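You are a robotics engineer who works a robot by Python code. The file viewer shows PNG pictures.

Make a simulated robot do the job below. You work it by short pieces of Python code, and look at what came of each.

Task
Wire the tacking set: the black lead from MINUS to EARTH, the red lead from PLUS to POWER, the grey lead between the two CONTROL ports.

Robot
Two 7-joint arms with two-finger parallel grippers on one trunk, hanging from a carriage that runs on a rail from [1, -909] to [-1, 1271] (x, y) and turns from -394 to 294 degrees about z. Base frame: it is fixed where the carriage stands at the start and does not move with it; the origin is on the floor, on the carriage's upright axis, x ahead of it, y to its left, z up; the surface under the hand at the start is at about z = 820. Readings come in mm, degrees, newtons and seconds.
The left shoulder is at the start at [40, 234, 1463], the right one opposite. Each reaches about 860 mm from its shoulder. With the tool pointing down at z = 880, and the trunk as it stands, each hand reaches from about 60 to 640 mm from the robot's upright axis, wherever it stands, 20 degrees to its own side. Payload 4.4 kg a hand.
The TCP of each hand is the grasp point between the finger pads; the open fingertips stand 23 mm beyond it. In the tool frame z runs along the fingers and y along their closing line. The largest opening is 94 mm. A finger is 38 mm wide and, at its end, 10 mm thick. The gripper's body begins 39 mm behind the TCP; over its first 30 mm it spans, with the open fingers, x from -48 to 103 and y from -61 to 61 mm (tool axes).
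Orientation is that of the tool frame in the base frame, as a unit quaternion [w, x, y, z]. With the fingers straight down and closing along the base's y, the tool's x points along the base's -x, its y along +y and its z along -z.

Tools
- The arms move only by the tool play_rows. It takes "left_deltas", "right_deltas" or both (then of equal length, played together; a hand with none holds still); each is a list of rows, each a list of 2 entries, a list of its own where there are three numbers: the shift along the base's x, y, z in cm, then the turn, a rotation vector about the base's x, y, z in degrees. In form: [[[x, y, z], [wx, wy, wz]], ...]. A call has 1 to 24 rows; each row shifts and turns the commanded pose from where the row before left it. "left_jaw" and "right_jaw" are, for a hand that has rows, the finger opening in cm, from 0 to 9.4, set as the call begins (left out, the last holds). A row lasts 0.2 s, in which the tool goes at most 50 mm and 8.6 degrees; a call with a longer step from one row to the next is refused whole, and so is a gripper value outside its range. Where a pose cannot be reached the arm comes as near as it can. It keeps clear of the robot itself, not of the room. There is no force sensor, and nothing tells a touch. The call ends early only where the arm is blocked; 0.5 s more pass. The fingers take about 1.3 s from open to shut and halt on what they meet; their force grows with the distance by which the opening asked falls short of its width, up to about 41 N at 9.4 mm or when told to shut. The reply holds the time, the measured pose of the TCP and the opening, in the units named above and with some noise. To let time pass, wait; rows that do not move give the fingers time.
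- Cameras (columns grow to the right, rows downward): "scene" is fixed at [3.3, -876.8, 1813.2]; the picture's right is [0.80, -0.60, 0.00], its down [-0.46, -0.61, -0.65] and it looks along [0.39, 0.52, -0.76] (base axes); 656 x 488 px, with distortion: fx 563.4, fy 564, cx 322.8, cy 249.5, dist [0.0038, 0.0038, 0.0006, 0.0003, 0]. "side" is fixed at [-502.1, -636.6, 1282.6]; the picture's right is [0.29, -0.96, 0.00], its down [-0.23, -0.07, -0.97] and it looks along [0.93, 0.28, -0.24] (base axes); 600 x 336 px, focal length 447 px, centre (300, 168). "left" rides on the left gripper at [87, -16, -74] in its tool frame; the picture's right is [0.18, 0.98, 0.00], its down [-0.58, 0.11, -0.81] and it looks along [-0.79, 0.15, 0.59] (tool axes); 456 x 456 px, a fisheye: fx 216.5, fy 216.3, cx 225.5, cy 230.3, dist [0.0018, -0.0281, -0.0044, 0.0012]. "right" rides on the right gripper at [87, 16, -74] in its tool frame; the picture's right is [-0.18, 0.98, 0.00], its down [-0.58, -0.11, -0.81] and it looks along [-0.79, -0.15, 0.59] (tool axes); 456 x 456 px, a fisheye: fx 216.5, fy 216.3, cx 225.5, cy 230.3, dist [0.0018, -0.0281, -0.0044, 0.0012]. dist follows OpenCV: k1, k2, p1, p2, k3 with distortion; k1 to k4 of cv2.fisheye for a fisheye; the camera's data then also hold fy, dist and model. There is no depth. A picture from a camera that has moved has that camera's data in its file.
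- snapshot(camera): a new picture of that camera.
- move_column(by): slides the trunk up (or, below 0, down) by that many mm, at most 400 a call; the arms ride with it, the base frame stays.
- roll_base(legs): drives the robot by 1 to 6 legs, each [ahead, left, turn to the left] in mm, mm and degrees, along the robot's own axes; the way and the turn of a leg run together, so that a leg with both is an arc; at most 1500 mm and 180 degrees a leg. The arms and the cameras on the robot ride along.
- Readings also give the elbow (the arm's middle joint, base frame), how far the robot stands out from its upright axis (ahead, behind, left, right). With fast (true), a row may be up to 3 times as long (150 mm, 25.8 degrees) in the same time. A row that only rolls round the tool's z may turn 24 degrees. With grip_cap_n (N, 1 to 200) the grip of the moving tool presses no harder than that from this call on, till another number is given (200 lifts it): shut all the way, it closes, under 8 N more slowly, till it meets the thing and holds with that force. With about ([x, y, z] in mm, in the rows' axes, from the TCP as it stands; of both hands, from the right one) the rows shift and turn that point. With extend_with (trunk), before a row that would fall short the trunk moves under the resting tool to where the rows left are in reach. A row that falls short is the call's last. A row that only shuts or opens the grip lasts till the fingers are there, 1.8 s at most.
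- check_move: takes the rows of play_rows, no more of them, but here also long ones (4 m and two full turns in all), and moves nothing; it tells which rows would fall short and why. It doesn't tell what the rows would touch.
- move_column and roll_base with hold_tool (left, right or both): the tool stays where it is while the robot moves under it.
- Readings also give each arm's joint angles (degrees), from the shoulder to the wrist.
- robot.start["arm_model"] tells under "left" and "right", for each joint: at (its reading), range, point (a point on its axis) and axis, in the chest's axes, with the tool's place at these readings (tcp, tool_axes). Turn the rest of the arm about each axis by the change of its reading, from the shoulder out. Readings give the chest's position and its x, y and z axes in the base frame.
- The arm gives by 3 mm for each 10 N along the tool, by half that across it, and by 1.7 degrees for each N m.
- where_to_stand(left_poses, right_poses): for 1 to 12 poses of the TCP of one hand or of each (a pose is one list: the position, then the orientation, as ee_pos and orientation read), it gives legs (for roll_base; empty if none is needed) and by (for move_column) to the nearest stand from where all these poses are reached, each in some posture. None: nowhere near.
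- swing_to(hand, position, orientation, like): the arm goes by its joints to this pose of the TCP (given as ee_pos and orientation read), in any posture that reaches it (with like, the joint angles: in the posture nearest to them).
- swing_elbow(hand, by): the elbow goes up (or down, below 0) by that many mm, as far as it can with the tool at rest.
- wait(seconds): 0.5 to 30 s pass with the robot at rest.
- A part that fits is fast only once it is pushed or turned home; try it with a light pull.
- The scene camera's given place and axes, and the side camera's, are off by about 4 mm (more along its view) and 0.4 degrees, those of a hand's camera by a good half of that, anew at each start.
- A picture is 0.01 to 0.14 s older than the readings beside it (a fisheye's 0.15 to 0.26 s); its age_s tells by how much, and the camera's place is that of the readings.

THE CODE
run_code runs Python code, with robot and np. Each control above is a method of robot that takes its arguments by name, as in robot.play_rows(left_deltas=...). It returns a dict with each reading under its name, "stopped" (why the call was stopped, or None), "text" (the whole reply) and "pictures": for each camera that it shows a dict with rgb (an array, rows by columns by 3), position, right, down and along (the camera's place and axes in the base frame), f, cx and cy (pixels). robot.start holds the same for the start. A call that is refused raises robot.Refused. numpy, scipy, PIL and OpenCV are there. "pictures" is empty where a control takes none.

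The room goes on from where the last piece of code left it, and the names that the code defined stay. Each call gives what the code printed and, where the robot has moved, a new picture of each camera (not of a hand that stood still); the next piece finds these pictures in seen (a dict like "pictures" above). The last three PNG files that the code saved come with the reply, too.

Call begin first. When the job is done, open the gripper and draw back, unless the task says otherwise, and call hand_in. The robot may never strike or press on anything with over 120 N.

Request:
begin()

```text
The code runs in /workdir/runs/start0.
time: 0.0
left_ee_pos: [539.5, -13.1, 1247.3]
left_orientation: [0.0, -0.001, 1.0, 0.0]
left_grip_width: 94.1
left_joint angles: [65.8, 8.5, -63.9, 84.8, 62.8, -108.0, 66.4]
left_elbow: [387.3, 262.6, 1322.6]
right_ee_pos: [297.8, -452.4, 1321.9]
right_orientation: [0.001, 0.001, 1.0, 0.0]
right_grip_width: 94.0
right_joint angles: [9.3, 121.8, -27.2, 133.1, 104.7, -58.0, 28.7]
right_elbow: [37.0, -559.5, 1649.2]
trunk travel left (down, up): [-600.0, 170.0]
robot x, y, heading: [-0.5, -0.5, 0.1]
stands out: [590.0, 94.0, 338.0, 642.0]
chest position: [1.3, -0.3, 1464.2]
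chest axes: [[1.0, 0.0, 0.0], [0.0, 1.0, 0.0], [0.0, 0.0, 1.0]]
at 0 s; pictures: scene, right, left, side
```

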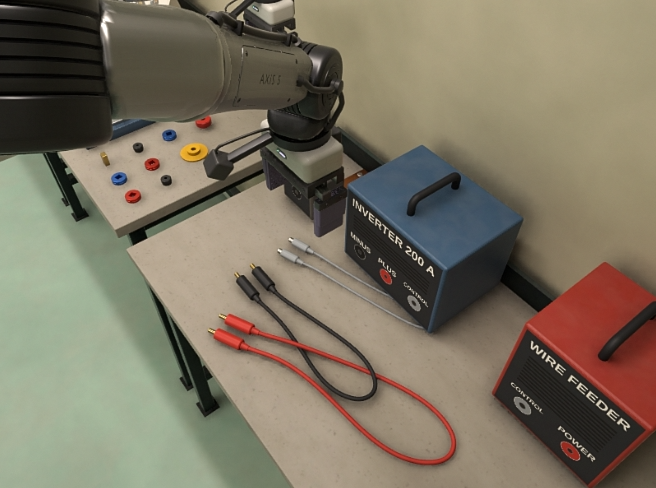

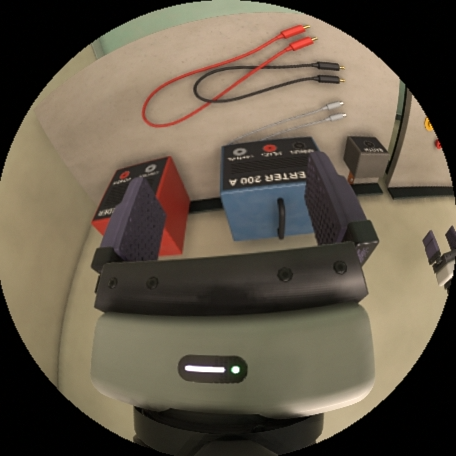

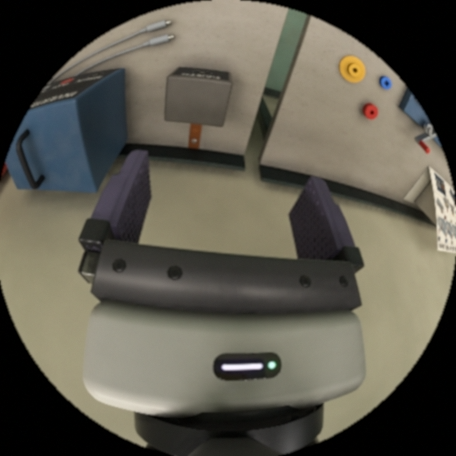

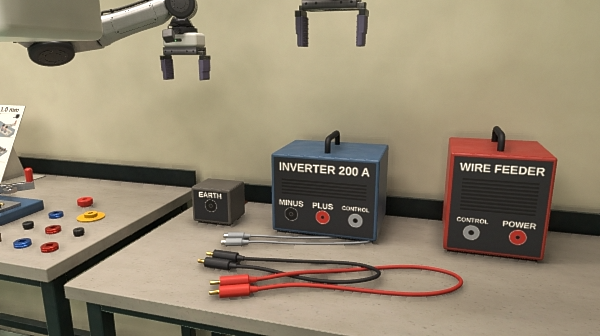

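```python
import cv2, json
from PIL import Image
s=robot.start
print(s.keys())
for k,v in s['pictures'].items():
    print(k,{a:(b if a!='rgb' else b.shape) for a,b in v.items()})
print(json.dumps(s['arm_model'],default=str))
def up(img,name,box=None,k=3):
    if box is not None:
        x0,y0,x1,y1=box; img=img[y0:y1,x0:x1]
    im=cv2.resize(np.ascontiguousarray(img),None,fx=k,fy=k,interpolation=cv2.INTER_CUBIC)
    Image.fromarray(im).save(name)
up(s['pictures']['scene']['rgb'],'scene.png',(180,130,656,488),3)
up(s['pictures']['side']['rgb'],'side.png',(170,110,580,320),4)
```

```text
dict_keys(['stopped', 'text', 'time', 'left_ee_pos', 'left_orientation', 'left_grip_width', 'left_joint angles', 'left_elbow', 'right_ee_pos', 'right_orientation', 'right_grip_width', 'right_joint angles', 'right_elbow', 'trunk travel left (down, up)', 'robot x, y, heading', 'stands out', 'chest position', 'chest axes', 'pictures', 'arm_model'])
scene {'position': array([   3.3, -876.8, 1813.2]), 'right': array([ 0.7969, -0.6041,  0.    ]), 'down': array([-0.4603, -0.6072, -0.6476]), 'along': array([ 0.3912,  0.5161, -0.762 ]), 'f': 563.4, 'cx': 322.8, 'cy': 249.5, 'fy': 564.0, 'dist': array([0.0038, 0.0038, 0.0006, 0.0003, 0.    ]), 'model': 'radial', 'age_s': 0.054, 'rgb': (488, 656, 3)}
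right {'position': array([ 210.7, -437.9, 1396.4]), 'right': array([ 1.866e-01,  9.825e-01, -4.000e-04]), 'down': array([ 0.5811, -0.1101,  0.8064]), 'along': array([ 0.7921, -0.1508, -0.5914]), 'f': 216.5, 'cx': 225.5, 'cy': 230.3, 'fy': 216.3, 'dist': array([ 0.0018, -0.0281, -0.0044,  0.0012]), 'model': 'fisheye', 'age_s': 0.183, 'rgb': (456, 456, 3)}
left {'position': array([ 453.1,  -31. , 1321.7]), 'right': array([-1.862e-01,  9.825e-01,  4.000e-04]), 'down': array([0.5819, 0.1099, 0.8058]), 'along': array([ 0.7917,  0.1503, -0.5921]), 'f': 216.5, 'cx': 225.5, 'cy': 230.3, 'fy': 216.3, 'dist': array([ 0.0018, -0.0281, -0.0044,  0.0012]), 'model': 'fisheye', 'age_s': 0.175, 'rgb': (456, 456, 3)}
side {'position': array([-502.1, -636.6, 1282.6]), 'right': array([ 0.2902, -0.957 ,  0.    ]), 'down': array([-0.2312, -0.0701, -0.9704]), 'along': array([ 0.9286,  0.2816, -0.2416]), 'f': 446.8, 'cx': 300.0, 'cy': 168.0, 'age_s': 0.096, 'rgb': (336, 600, 3)}
{"left": {"at": [65.8, 8.54, -63.93, 84.82, 62.8, -107.98, 66.39], "range": [[-66.0, 170.0], [-23.0, 147.0], [-147.0, 147.0], [2.0, 144.0], [-164.0, 164.0], [-115.0, 115.0], [-172.0, 172.0]], "point": [[40.0, 161.4, 0.0], [40.0, 234.3, 0.0], [141.3, 251.0, -45.5], [387.2, 262.2, -141.0], [454.3, 178.6, -122.5], [538.8, -14.3, -54.3], [538.8, -14.2, -109.3]], "axis": [[0.0, -1.0, 0.0], [0.41, 0.0, 0.9121], [-0.902, -0.1485, 0.4055], [-0.3088, -0.4346, -0.846], [-0.3821, 0.8712, -0.3081], [-0.9158, -0.4016, 0.0002], [0.0004, -0.0004, 1.0]], "slides": [false, false, false, false, false, false, false], "tcp": [538.8, -14.2, -216.3], "tool_axes": [[-1.0, -0.0011, 0.0004], [-0.0011, 1.0, 0.0004], [-0.0004, 0.0004, -1.0]]}, "right": {"at": [9.33, 121.79, -27.22, 133.11, 104.67, -57.97, 28.7], "range": [[-66.0, 170.0], [-23.0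, 147.0], [-147.0, 147.0], [2.0, 144.0], [-164.0, 164.0], [-115.0, 115.0], [-172.0, 172.0]], "point": [[40.0, -161.4, 0.0], [40.0, -234.4, 0.0], [30.4, -329.8, 58.4], [37.4, -560.2, 187.2], [133.2, -542.6, 138.8], [298.1, -453.0, 21.4], [298.1, -453.0, -33.6]], "axis": [[0.0, -1.0, 0.0], [-0.9868, 0.0, -0.1622], [-0.0854, -0.8499, 0.5199], [0.3288, 0.4685, 0.82], [0.745, 0.4049, -0.5301], [0.4782, -0.8783, 0.0012], [0.0008, -0.001, -1.0]], "slides": [false, false, false, false, false, false, false], "tcp": [298.2, -453.1, -140.6], "tool_axes": [[-1.0, 0.0024, -0.0008], [0.0024, 1.0, -0.001], [0.0008, -0.001, -1.0]]}}
at 0 s; pictures: scene.png, side.png
```

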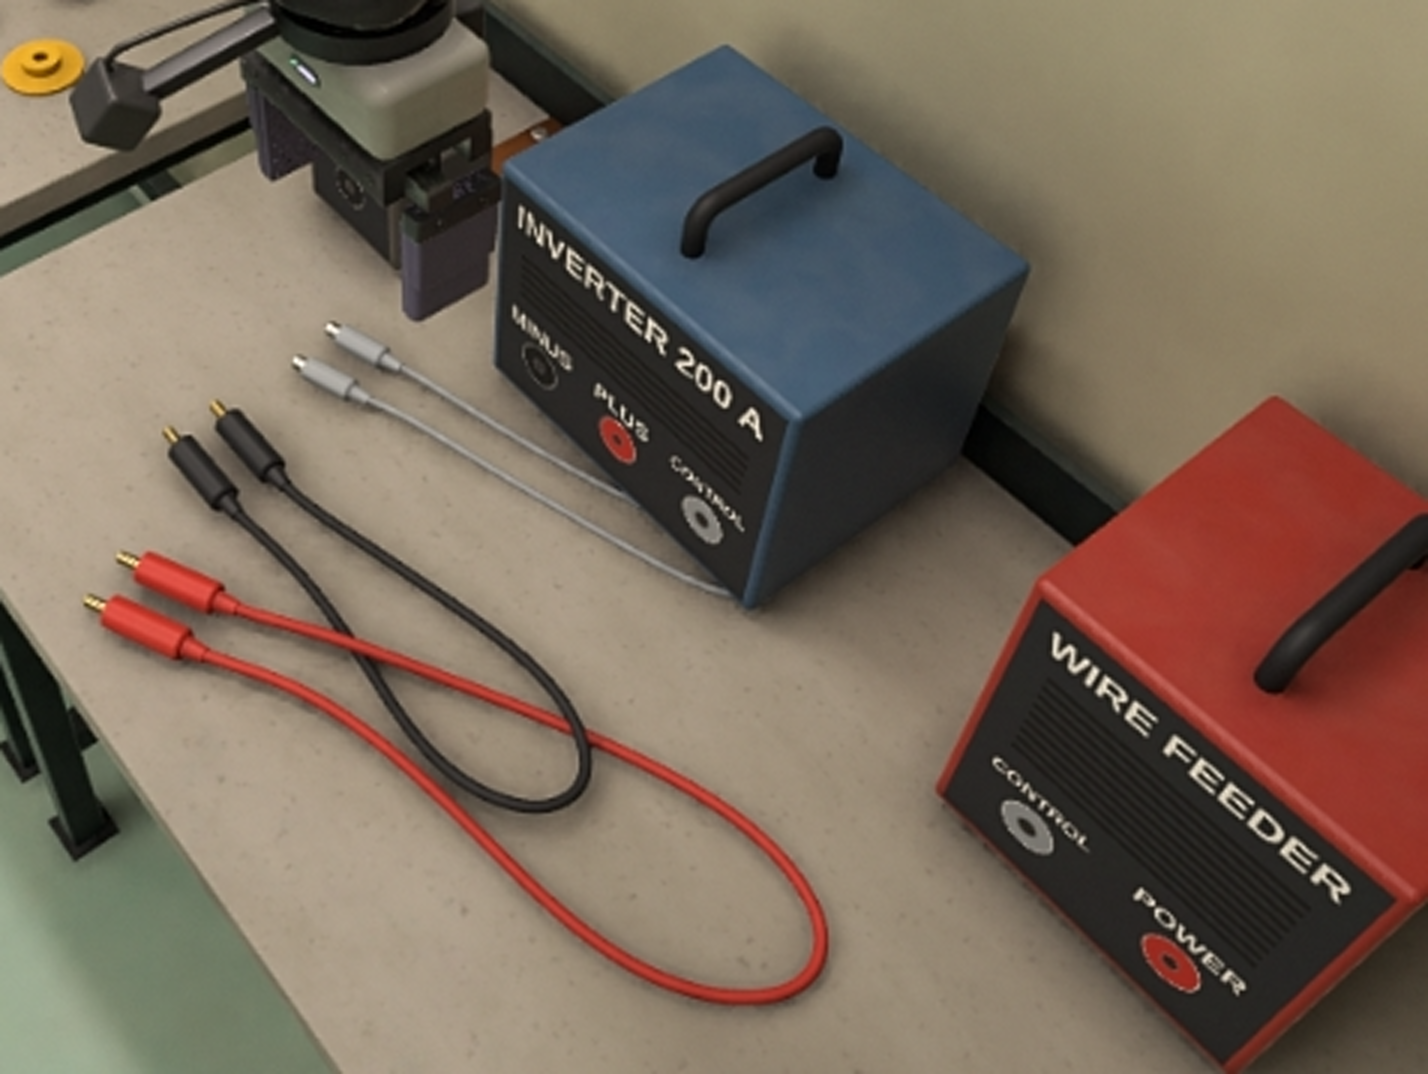

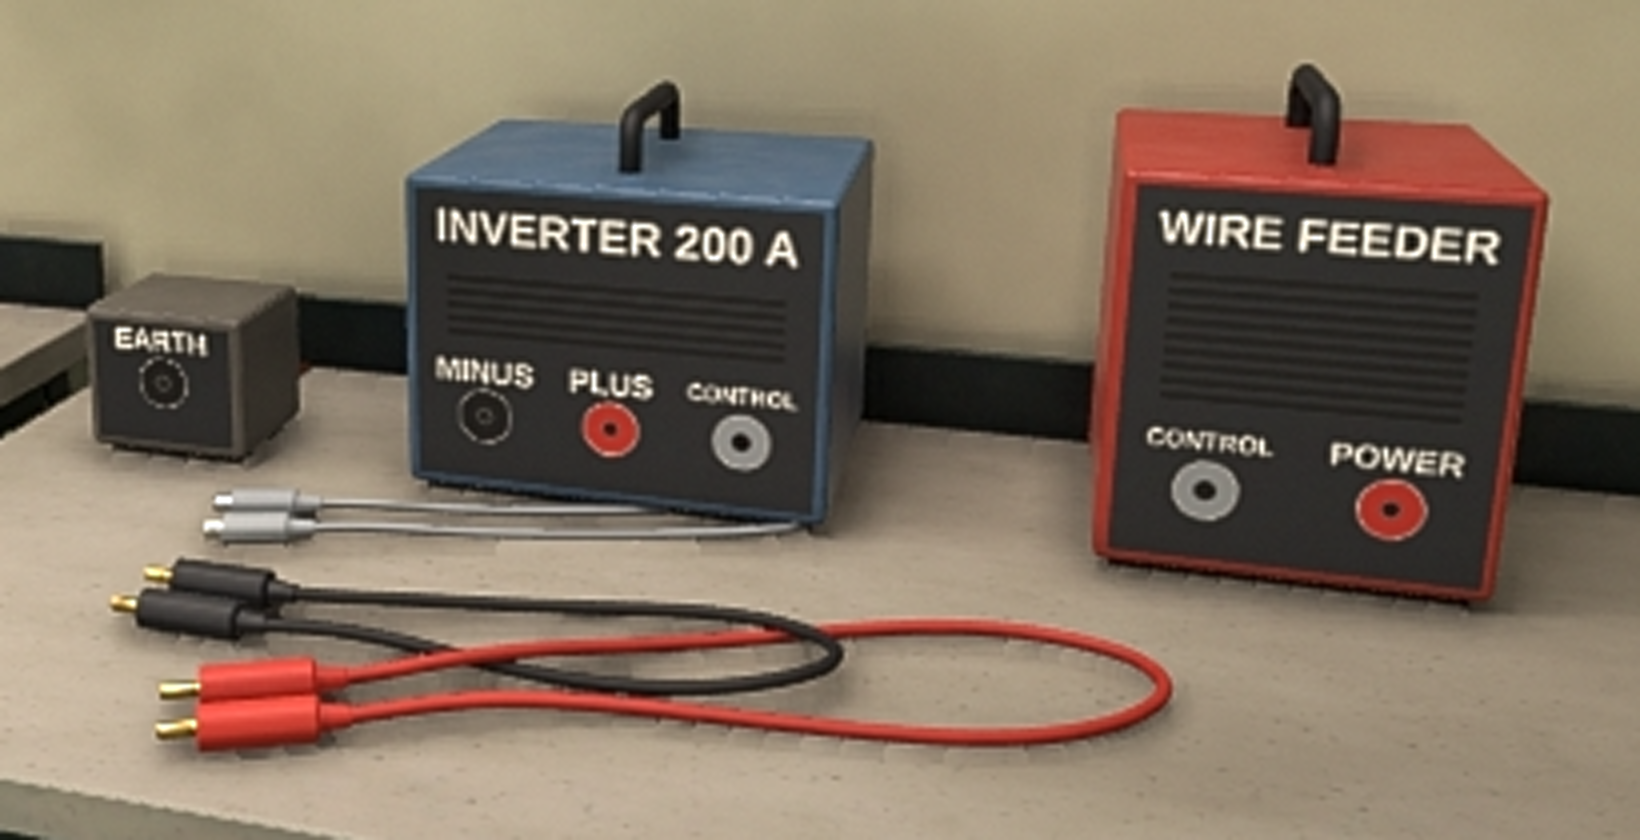

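```python
from scipy.spatial.transform import Rotation as Rot
np.set_printoptions(precision=1,suppress=True)
def Kof(c): return np.array([[c['f'],0,c['cx']],[0,c.get('fy',c['f']),c['cy']],[0,0,1.]])
def Rc(c): return np.array([c['right'],c['down'],c['along']],float)
def ray(c,u,v):
    p=np.array([[[u,v]]],float)
    m=c.get('model')
    if m=='fisheye':
        x=(u-c['cx'])/c['f']; y=(v-c['cy'])/c['fy']; td=np.hypot(x,y); k=c['dist']; t=td
        for _ in range(20):
            f=t*(1+k[0]*t**2+k[1]*t**4+k[2]*t**6+k[3]*t**8)-td
            df=1+3*k[0]*t**2+5*k[1]*t**4+7*k[2]*t**6+9*k[3]*t**8
            t-=f/df
        d=np.array([np.sin(t)*x/max(td,1e-9),np.sin(t)*y/max(td,1e-9),np.cos(t)])
    elif m=='radial':
        q=cv2.undistortPoints(p,Kof(c),np.array(c['dist'],float))[0,0]; d=np.array([q[0],q[1],1.])
    else:
        d=np.array([(u-c['cx'])/c['f'],(v-c['cy'])/c['f'],1.])
    d=Rc(c).T@d
    return np.array(c['position'],float),d/np.linalg.norm(d)
def proj(c,P):
    P=np.asarray(P,float); one=P.ndim==1; P=P.reshape(-1,3)
    q=(P-c['position'])@Rc(c).T
    m=c.get('model')
    if m=='fisheye':
        r=np.hypot(q[:,0],q[:,1]); t=np.arctan2(r,q[:,2]); k=c['dist']
        td=t*(1+k[0]*t**2+k[1]*t**4+k[2]*t**6+k[3]*t**8)
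        uv=np.c_[c['cx']+c['f']*td*q[:,0]/np.maximum(r,1e-9),c['cy']+c['fy']*td*q[:,1]/np.maximum(r,1e-9)]
    elif m=='radial':
        uv=cv2.projectPoints(q,np.zeros(3),np.zeros(3),Kof(c),np.array(c['dist'],float))[0][:,0]
    else:
        uv=np.c_[c['cx']+c['f']*q[:,0]/q[:,2],c['cy']+c['f']*q[:,1]/q[:,2]]
    return uv[0] if one else uv
def tri(obs):
    A=np.zeros((3,3));b=np.zeros(3);rs=[]
    for c,u,v in obs:
        o,d=ray(c,u,v);M=np.eye(3)-np.outer(d,d);A+=M;b+=M@o;rs.append((o,M))
    P=np.linalg.solve(A,b)
    return P,np.array([np.linalg.norm(M@(P-o)) for o,M in rs])
def onz(c,u,v,z):
    o,d=ray(c,u,v); return o+d*(z-o[2])/d[2]
S=s['pictures']
def sc(u,v): return (S['scene'],180+(u+.5)/3-.5,130+(v+.5)/3-.5)
def sd(u,v): return (S['side'],170+(u+.5)/4-.5,110+(v+.5)/4-.5)
pts={'minus':((540,366),(485,416)),'plus':((617,440),(610,429)),'ctlI':((701,520),(741,442)),'ctlF':((1027,827),(1205,490)),'power':((1170,963),(1391,509)),'earth':((347,187),(164,383)),
'g1tip':((328,325),(214,499)),'g2tip':((296,360),(204,527)),'b1tip':((214,403),(146,572)),'b2tip':((168,428),(111,602)),'r1tip':((119,556),(160,689)),'r2tip':((85,600),(156,730)),
'g1b':((400,367),(322,503)),'g2b':((370,400),(315,527)),'b1b':((283,483),(298,593)),'b2b':((238,514),(265,624)),'r1b':((236,606),(352,675)),'r2b':((206,653),(352,716)),
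'invTL':((505,165),(410,178)),'invTR':((797,420),(835,200)),'invBR':((750,606),(822,522)),'fdTL':((1042,582),(1128,172)),'fdBL':((940,792),(1098,550))}
for k,(a,b) in pts.items():
    print(k,*tri([sc(*a),sd(*b)]))
up(S['right']['rgb'],'r.png',(80,0,420,250),4)
up(S['left']['rgb'],'l.png',(0,0,300,220),4)
```

```text
minus [ 538.9 -298.8  886.9] [2.9 2.9]
plus [ 538.7 -382.4  886.9] [3. 3.]
ctlI [ 538.9 -466.5  887.2] [3.4 3.4]
ctlF [ 542.6 -738.9  885.9] [4.4 4.4]
power [ 543.1 -838.4  885.9] [4.9 4.9]
earth [533.3 -69.2 889.5] [1. 1.]
g1tip [ 461.3 -141.3  841.5] [2.2 2.2]
g2tip [ 422.6 -153.9  839.6] [2.5 2.5]
b1tip [ 350.  -153.3  841.6] [2.4 2.4]
b2tip [ 310.9 -152.4  840.7] [2.2 2.2]
r1tip [ 225.  -228.9  843.2] [2.5 2.5]
r2tip [ 188.9 -245.8  842.8] [2.3 2.3]
g1b [ 481.7 -206.8  838.6] [2. 2.]
g2b [ 445.1 -218.3  838.4] [2.6 2.6]
b1b [ 349.5 -247.4  842.5] [0.7 0.7]
b2b [ 309.9 -247.2  841. ] [2.7 2.7]
r1b [ 267.1 -313.6  843.6] [0.6 0.6]
r2b [ 232.6 -328.8  840.6] [1.9 1.9]
invTL [ 542.4 -247.1 1041.1] [1.6 1.6]
invTR [ 540.8 -517.7 1044.4] [3.3 3.3]
invBR [ 545.3 -517.2  837.8] [2.7 2.7]
fdTL [ 548.  -681.7 1070. ] [4. 4.]
fdBL [ 544.5 -683.8  839.9] [5.2 5.2]
at 0 s; pictures: r.png, l.png
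```

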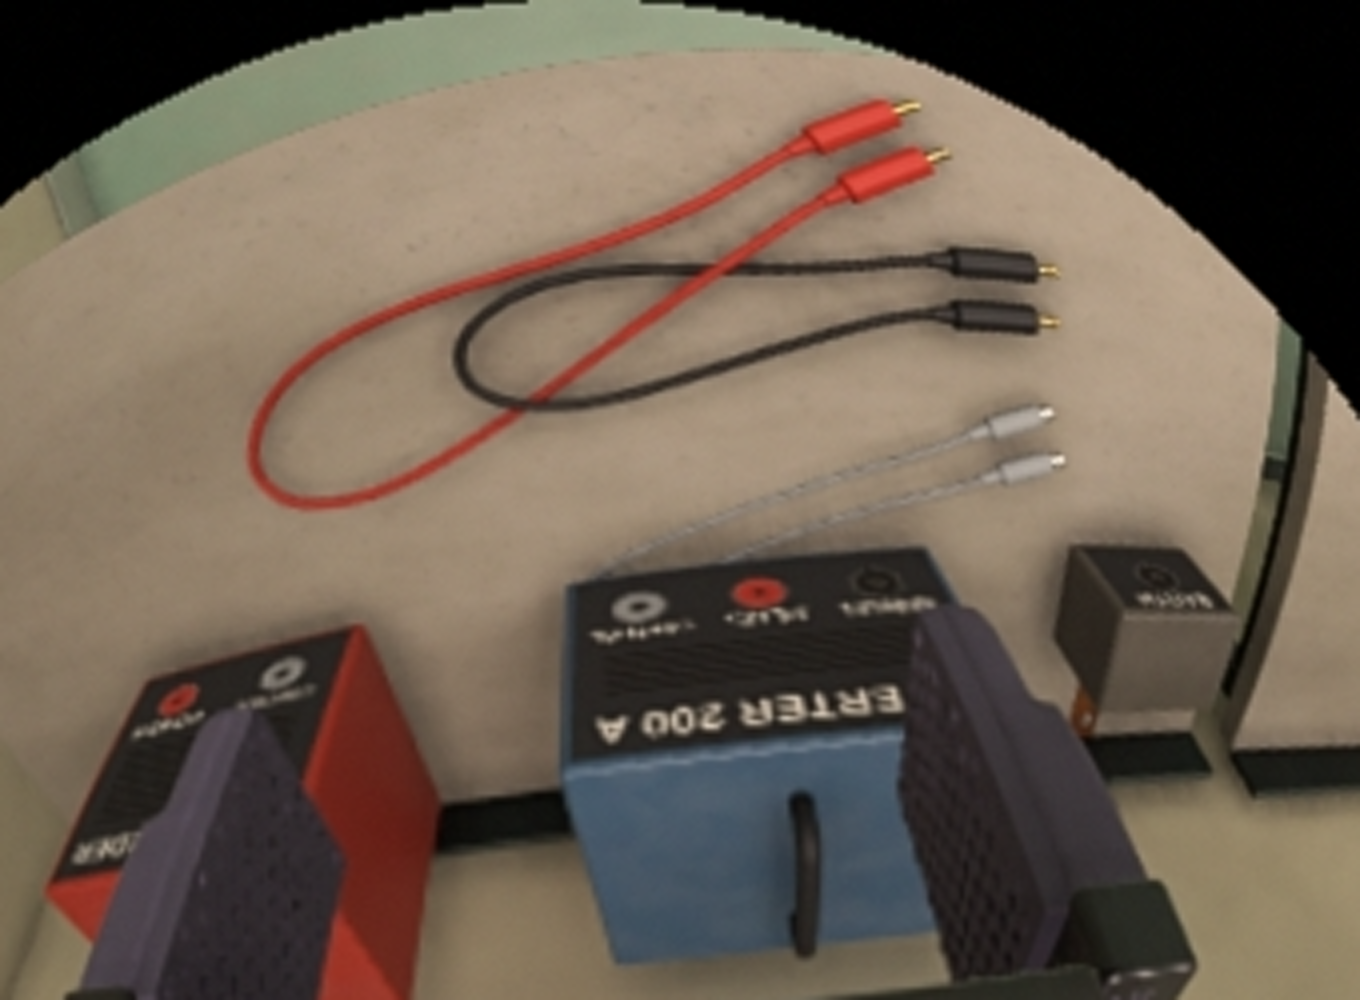

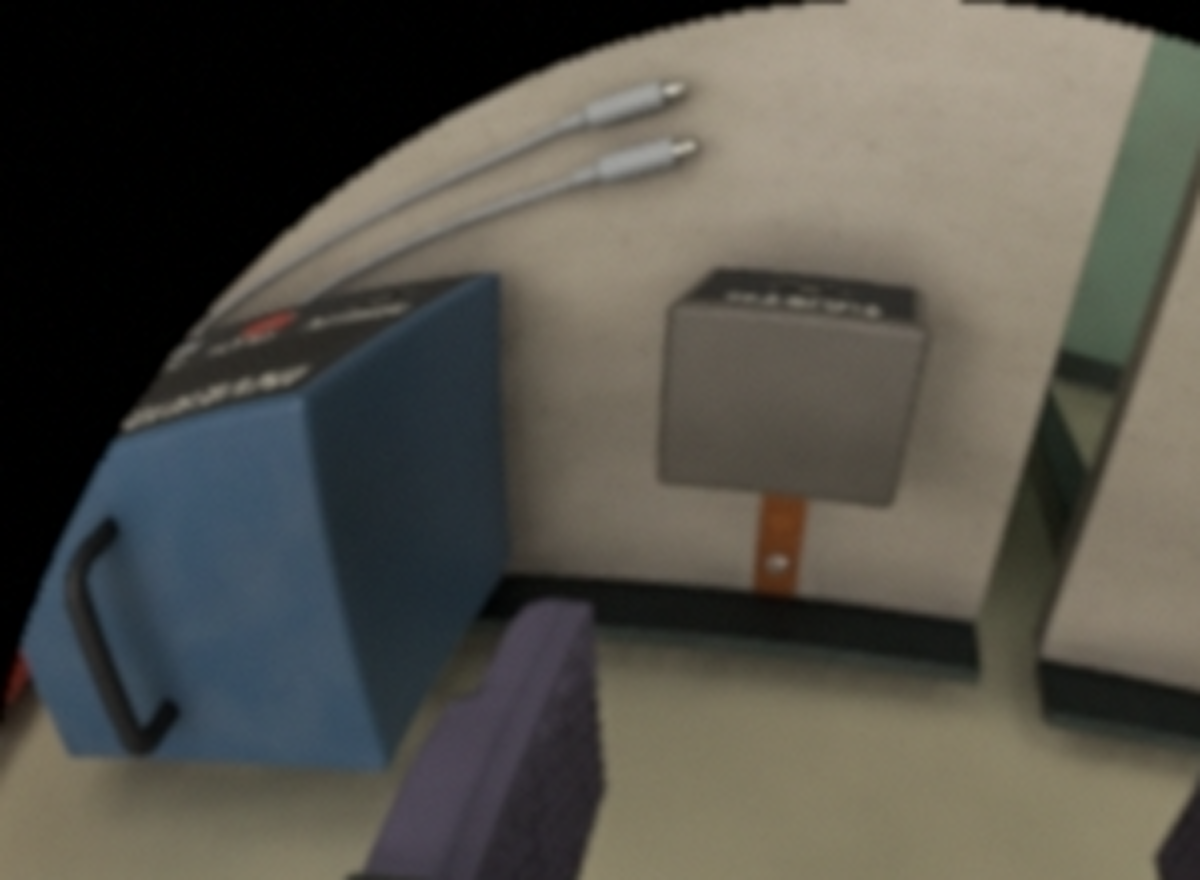

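```python
last=dict(s)
def q2R(q): return Rot.from_quat([q[1],q[2],q[3],q[0]])
def R2q(R):
    q=R.as_quat(); return [float(q[3]),float(q[0]),float(q[1]),float(q[2])]
def pose(h='right',r=None):
    r=r or last
    return np.array(r[h+'_ee_pos'],float),q2R(r[h+'_orientation'])
R0=Rot.from_matrix(np.diag([-1.,1,-1]))
def ori(yaw=0,tilt=0,roll=0):
    # yaw: heading of -tool x; tilt: fingers lean toward the heading; roll: about heading axis
    return Rot.from_euler('z',yaw,degrees=True)*Rot.from_euler('x',roll,degrees=True)*Rot.from_euler('y',-tilt,degrees=True)*R0
def show(r,h='right'):
    p,R=pose(h,r)
    e=(R*R0.inv()).as_euler('ZXY',degrees=True)
    print(f"t={r['time']} {h} p={p} yaw/roll/tilt={e[0]:.1f},{e[1]:.1f},{-e[2]:.1f} w={r[h+'_grip_width']} stopped={r['stopped']} j={r[h+'_joint angles']}")
def rows_to(p0,R_0,p1,R1,step=40,astep=7.5,n=None):
    dp=np.asarray(p1,float)-p0; rv=(R1*R_0.inv()).as_rotvec(degrees=True)
    n=n or max(1,int(np.ceil(max(np.linalg.norm(dp)/step,np.linalg.norm(rv)/astep))))
    return [[list(map(float,dp/n/10)),list(map(float,rv/n))] for _ in range(n)]
def play(rows,h='right',jaw=None,**kw):
    global last
    for i in range(0,len(rows),24):
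        a={h+'_deltas':rows[i:i+24]}
        if jaw is not None: a[h+'_jaw']=jaw/10
        last=robot.play_rows(**a,**kw)
        if last['stopped']: print('STOPPED',last['text']); break
    return last
def goto(p1,R1=None,h='right',jaw=None,step=40,astep=7.5,quiet=False,**kw):
    p0,R_0=pose(h)
    if R1 is None: R1=R_0
    r=play(rows_to(p0,R_0,p1,R1,step,astep),h,jaw,**kw)
    if not quiet: show(r,h)
    return r
def chk(p1,R1,h='right'):
    p0,R_0=pose(h)
    r=robot.check_move(**{h+'_deltas':rows_to(p0,R_0,p1,R1,60,12)})
    print(r['text'])
chk([330,400,1300],ori(0),'left')
chk([330,-250,1050],ori(0),'right')
```

```text
every row is in reach
every row is in reach
at 0 s; pictures: scene, side
```

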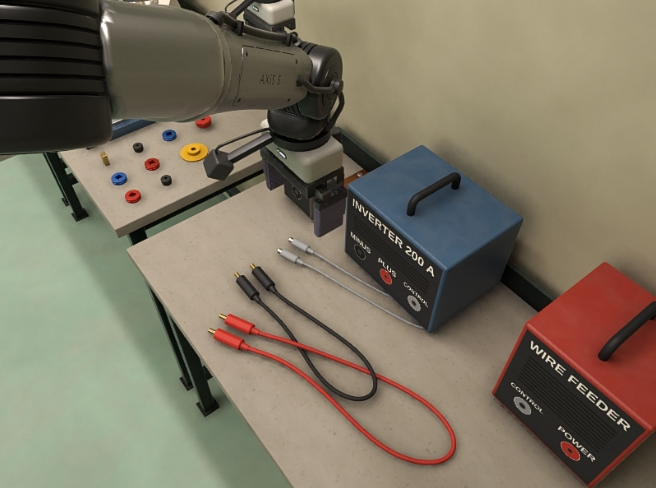

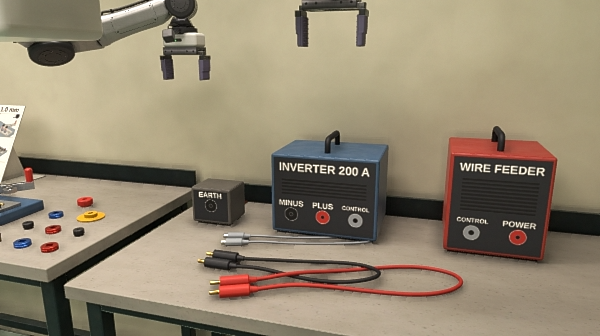

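```python
goto([330,400,1300],ori(0),'left')
goto([380,-300,1020],ori(0),'right')
views=[]
def snap(cam='right',keep=True):
    global last
    r=robot.snapshot(camera=cam)
    c=r['pictures'][cam]
    if 'right_ee_pos' in r: 
        c['ee']=pose('right',r)
    if keep and cam=='right': views.append(c)
    return c
c=snap(); print(c.keys(), last['text'])
up(c['rgb'],'r.png',(30,0,430,260),4)
```

```text
t=2.9 left p=[ 328.5  397.4 1300. ] yaw/roll/tilt=-0.0,-0.1,-0.0 w=94.1 stopped=None j=[63.9, 89.0, -63.8, 134.5, 89.8, -90.3, 45.4]
t=5.7 right p=[ 377.5 -299.6 1019.6] yaw/roll/tilt=-0.1,0.0,0.1 w=94.0 stopped=None j=[15.0, 49.9, -42.1, 112.3, 46.2, -87.5, 43.9]
dict_keys(['position', 'right', 'down', 'along', 'f', 'cx', 'cy', 'fy', 'dist', 'model', 'age_s', 'rgb']) time: 5.7
left_ee_pos: [328.6, 397.0, 1299.5]
left_orientation: [0.0, 0.0, 1.0, 0.0]
left_grip_width: 94.1
left_joint angles: [64.1, 88.8, -63.6, 134.5, 89.9, -90.8, 45.6]
left_elbow: [77.9, 606.8, 1455.6]
right_ee_pos: [377.5, -299.6, 1019.6]
right_orientation: [0.001, 0.001, 1.0, 0.0]
right_grip_width: 94.0
right_joint angles: [15.0, 49.9, -42.1, 112.3, 46.2, -87.5, 43.9]
right_elbow: [130.0, -506.1, 1217.0]
right joints allow a turn about the tool's z of: [190.0, -230.0]
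trunk travel left (down, up): [-600.0, 170.0]
robot x, y, heading: [-0.5, -0.5, 0.1]
stands out: [433.0, 94.0, 679.0, 591.0]
chest position: [0.2, -0.9, 1460.4]
chest axes: [[1.0, 0.0, -0.0001], [0.0, 1.0, -0.0002], [0.0001, 0.0002, 1.0]]
at 6 s; pictures: scene, right, left, side, r.png
```

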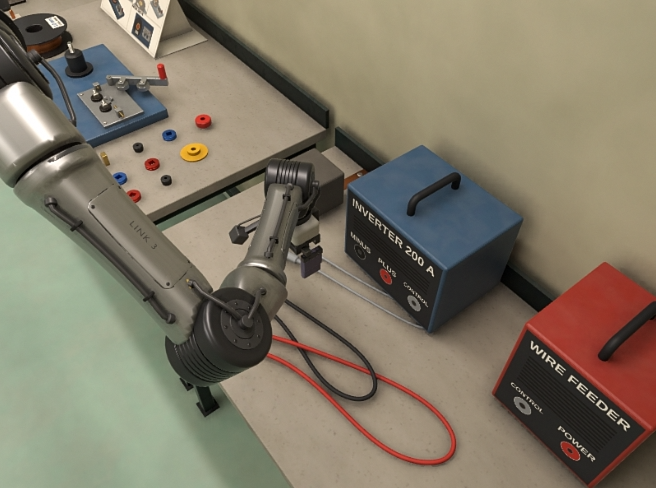

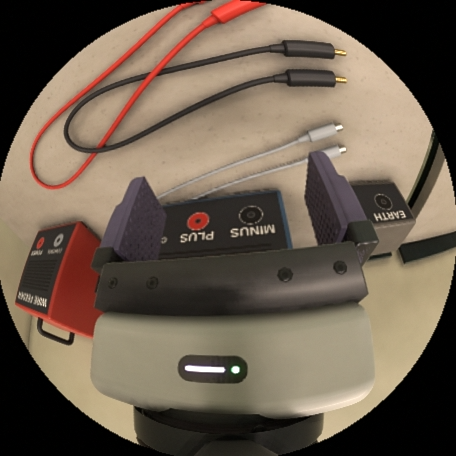

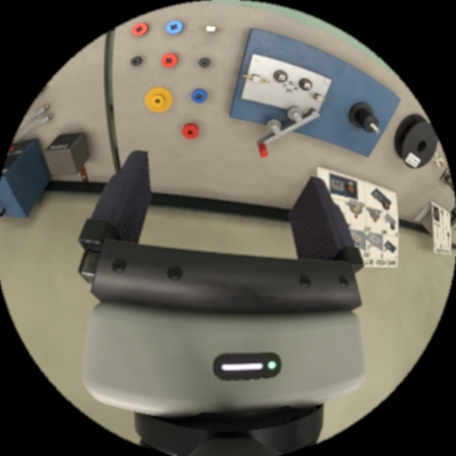

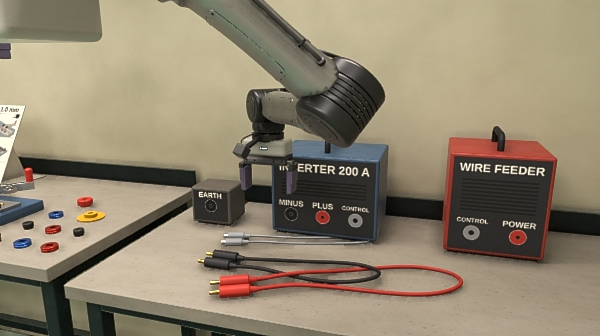

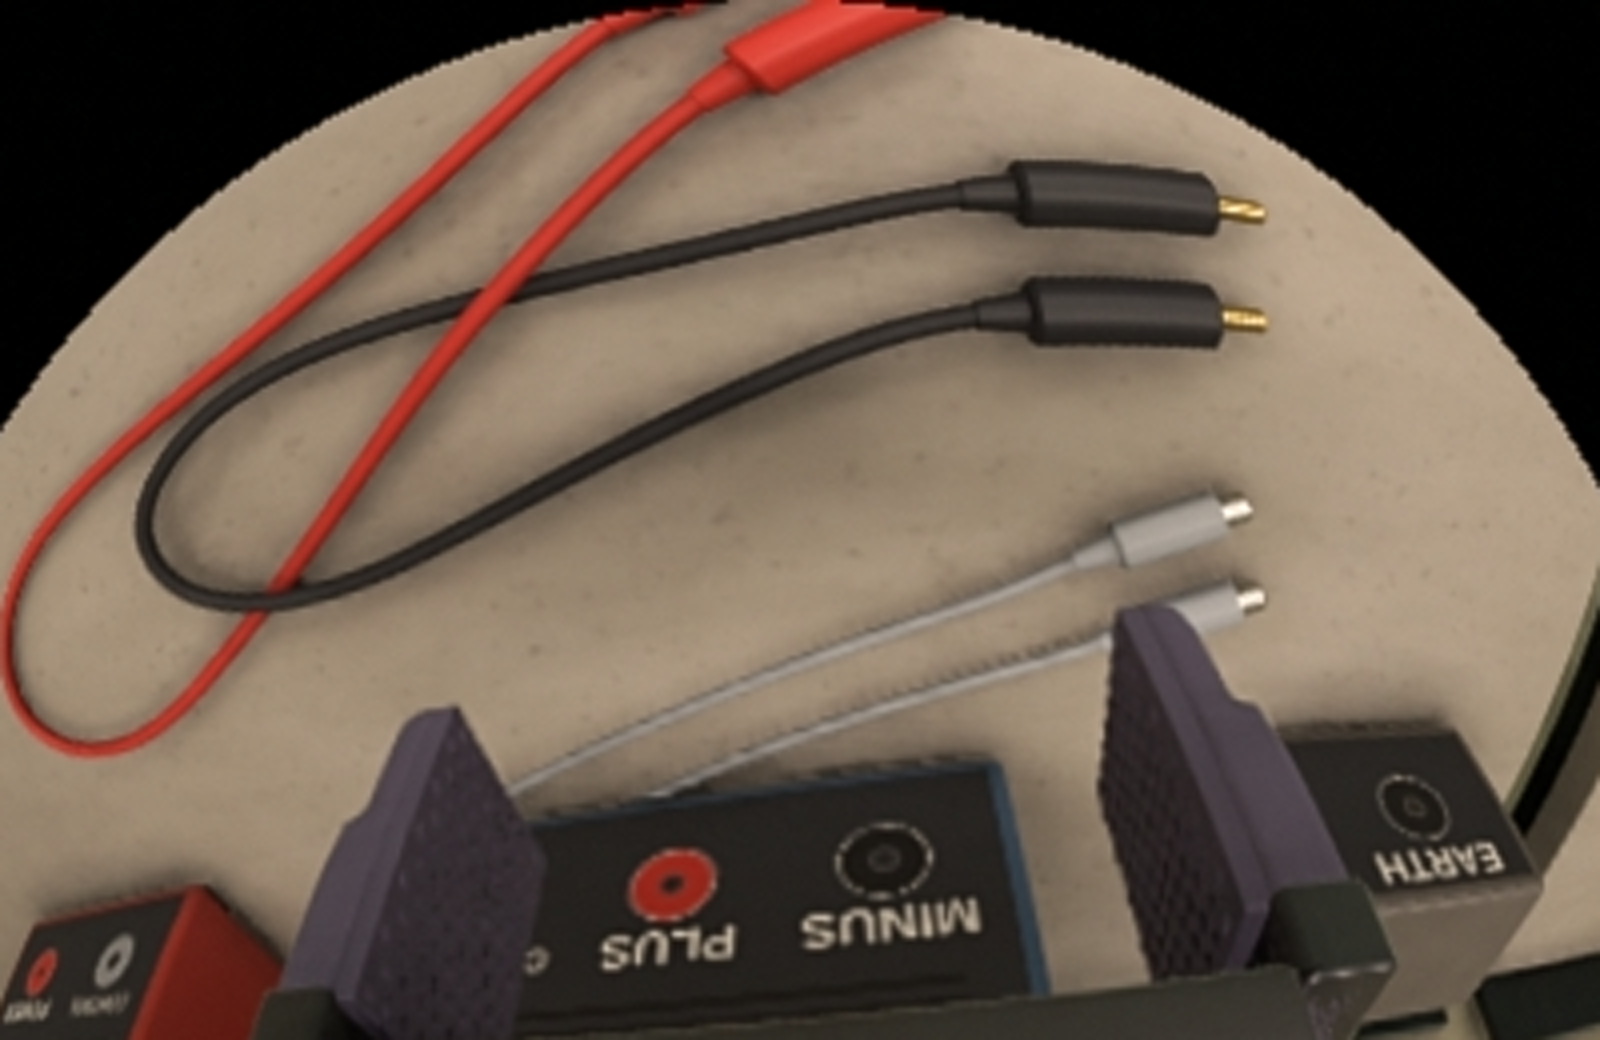

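```python
views[0]['ee']=pose()
def snap(cam='right',keep=True):
    r=robot.snapshot(camera=cam)
    c=r['pictures'][cam]
    c['ee']=pose('right')
    if keep and cam=='right': views.append(c)
    return c
def settle(t=0.5):
    global last
    last=robot.wait(seconds=t); return last
def look(p,R,**kw):
    goto(p,R,quiet=True,**kw); settle(); show(last); return snap()
c=look([385,-180,900],ori(0,0))
up(c['rgb'],'a.png',(80,20,380,260),5)
c=look([440,-340,920],ori(0,0))
up(c['rgb'],'b.png',(80,20,380,280),5)
```

```text
t=7.7 right p=[ 387.4 -181.2  900.7] yaw/roll/tilt=-0.1,0.0,0.1 w=94.0 stopped=None j=[16.3, 29.2, -51.8, 92.3, 31.1, -80.8, 45.7]
t=9.6 right p=[ 439.4 -339.3  920.7] yaw/roll/tilt=-0.1,0.0,0.1 w=94.0 stopped=None j=[19.7, 41.7, -45.2, 84.2, 45.0, -73.9, 28.7]
at 10 s; pictures: scene, right, side, a.png, b.png
```

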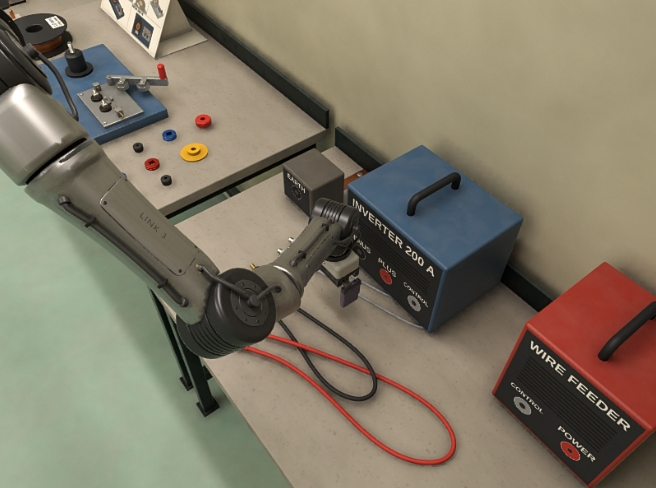

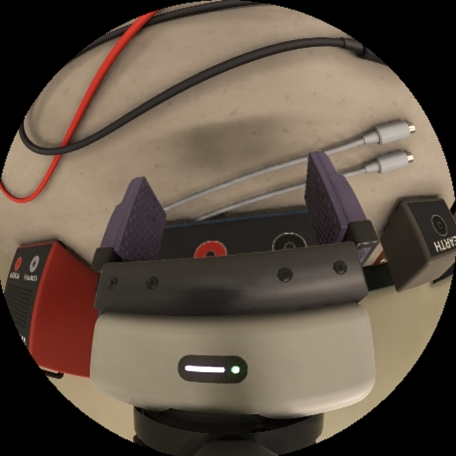

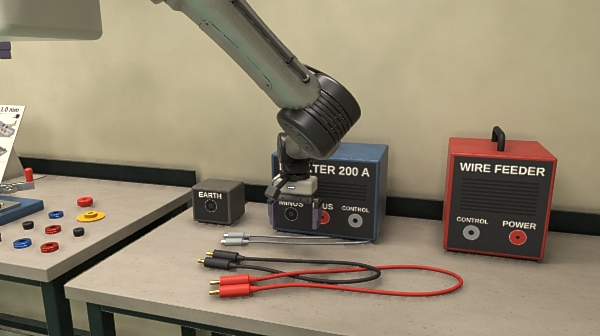

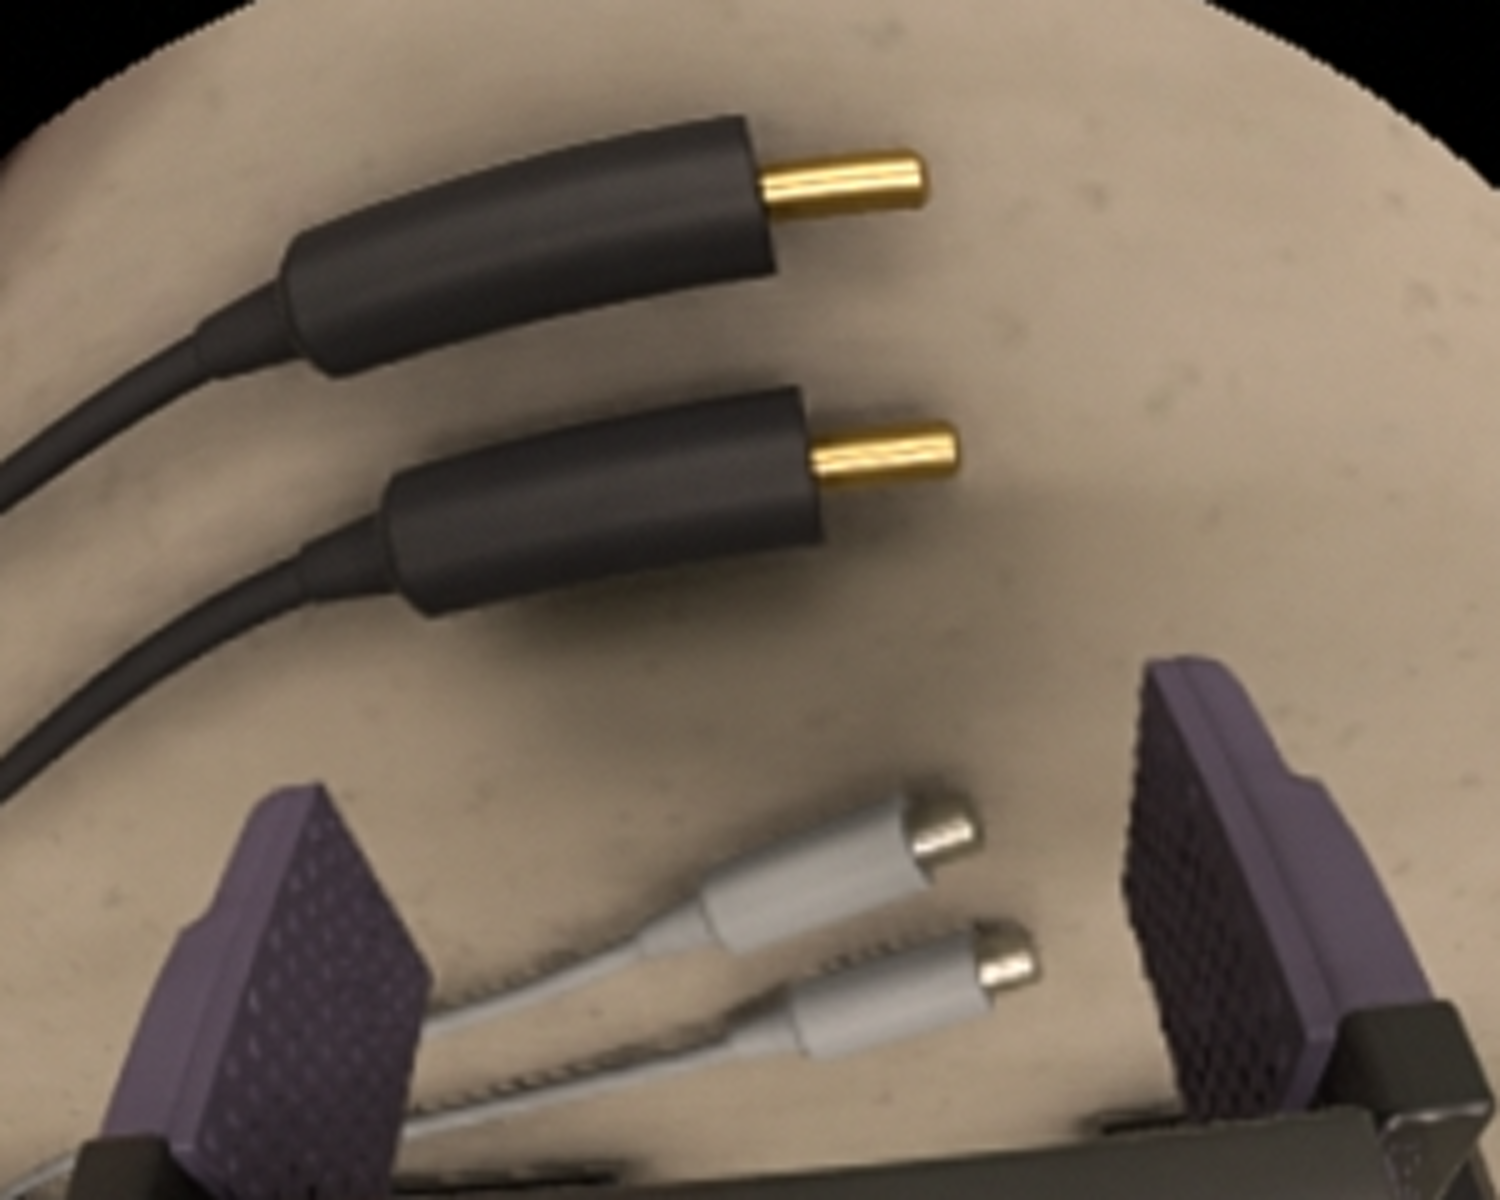

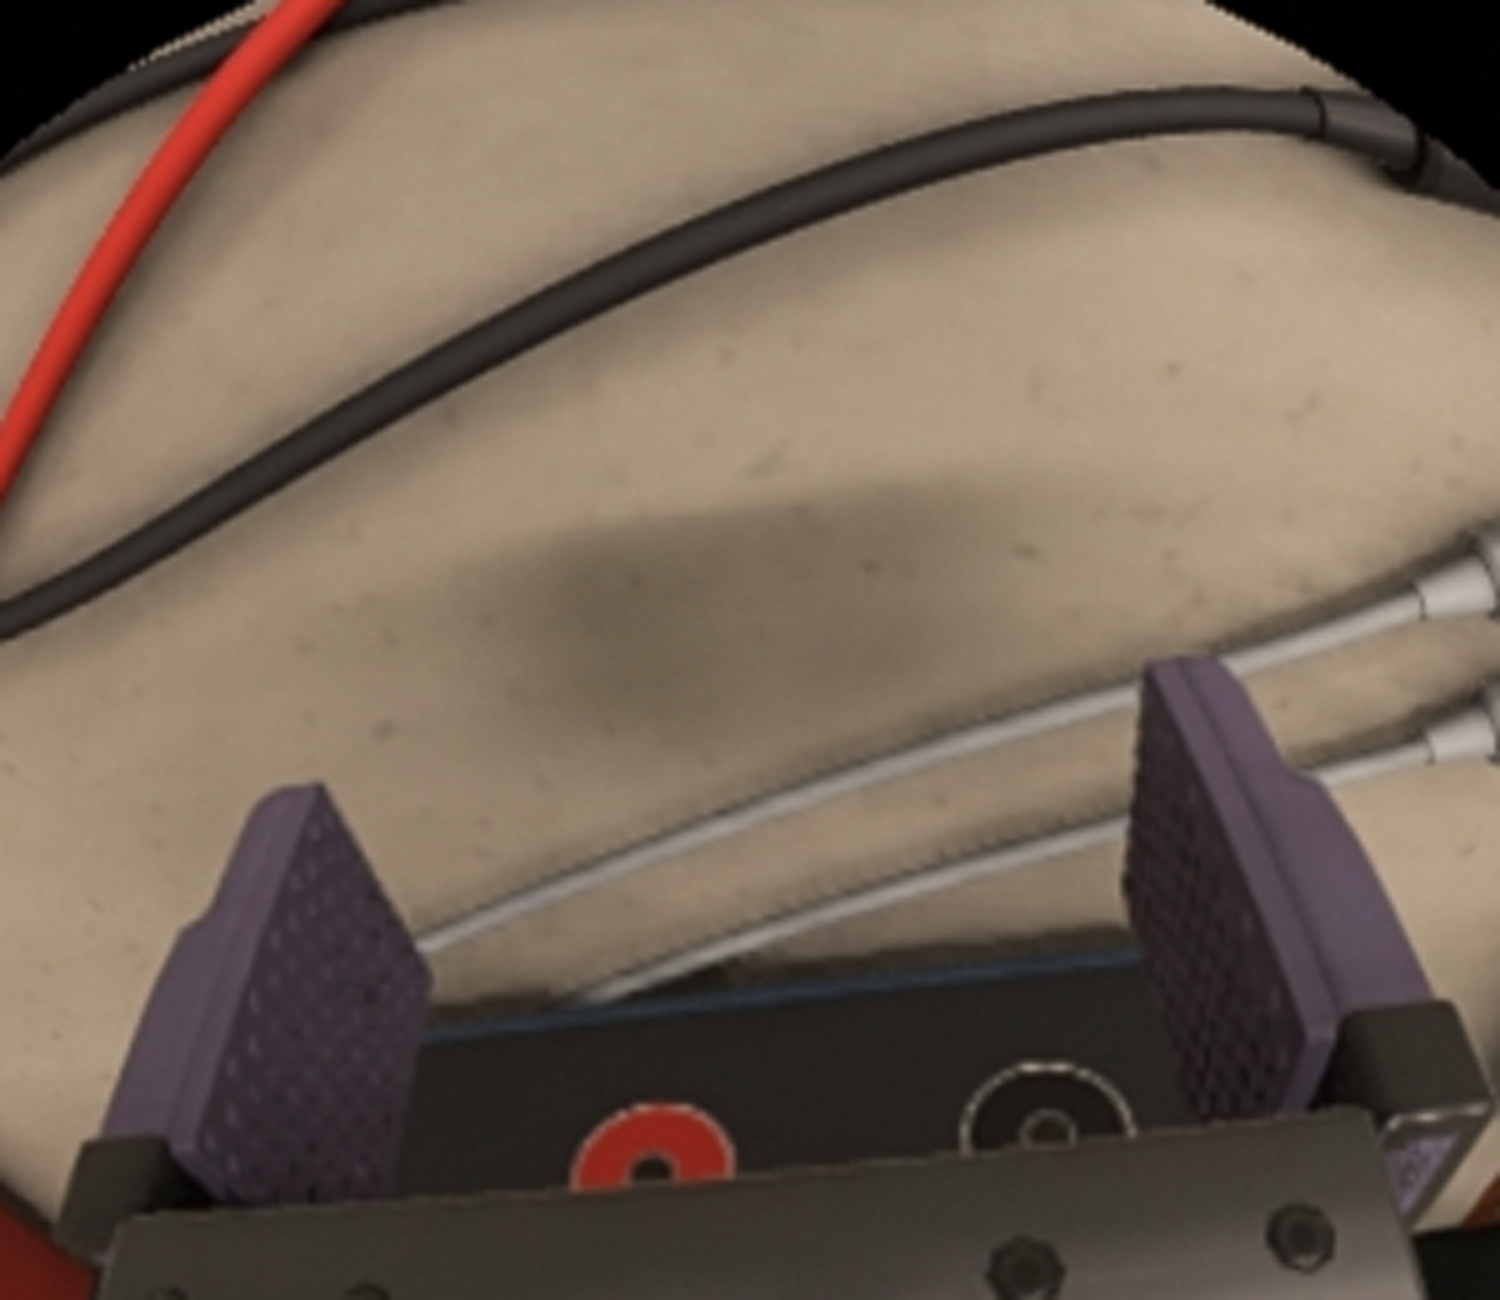

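```python
vs=[]
for p,R in [([440,-470,915],ori(0,25)),([440,-385,915],ori(0,25)),([440,-300,915],ori(0,25)),([440,-70,915],ori(0,25))]:
    chk(p,R)
    vs.append(look(p,R))
def mosaic(cs,name,box=(100,100,360,290),k=3,cols=2):
    ims=[cv2.resize(np.ascontiguousarray(c['rgb'][box[1]:box[3],box[0]:box[2]]),None,fx=k,fy=k,interpolation=cv2.INTER_CUBIC) for c in cs]
    while len(ims)%cols: ims.append(np.zeros_like(ims[0]))
    Image.fromarray(np.vstack([np.hstack(ims[i:i+cols]) for i in range(0,len(ims),cols)])).save(name)
mosaic(vs,'a.png')
```

```text
every row is in reach
t=11.3 right p=[ 439.7 -471.2  915.1] yaw/roll/tilt=0.3,-0.4,24.5 w=94.0 stopped=None j=[7.3, 52.8, -36.8, 81.5, 42.2, -39.7, 22.1]
every row is in reach
t=12.8 right p=[ 441.8 -384.1  915.5] yaw/roll/tilt=-0.2,0.3,25.1 w=94.0 stopped=None j=[6.0, 46.1, -35.8, 89.3, 29.2, -47.7, 32.7]
every row is in reach
t=14.3 right p=[ 438.9 -300.9  913.7] yaw/roll/tilt=0.1,0.1,25.0 w=94.0 stopped=None j=[6.9, 38.7, -38.5, 93.9, 19.2, -55.9, 39.5]
every row is in reach
t=16.5 right p=[439.8 -69.7 915.3] yaw/roll/tilt=0.1,0.1,25.0 w=94.0 stopped=None j=[12.0, 12.6, -47.1, 88.5, -1.2, -70.6, 48.7]
at 17 s; pictures: scene, right, side, a.png
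```

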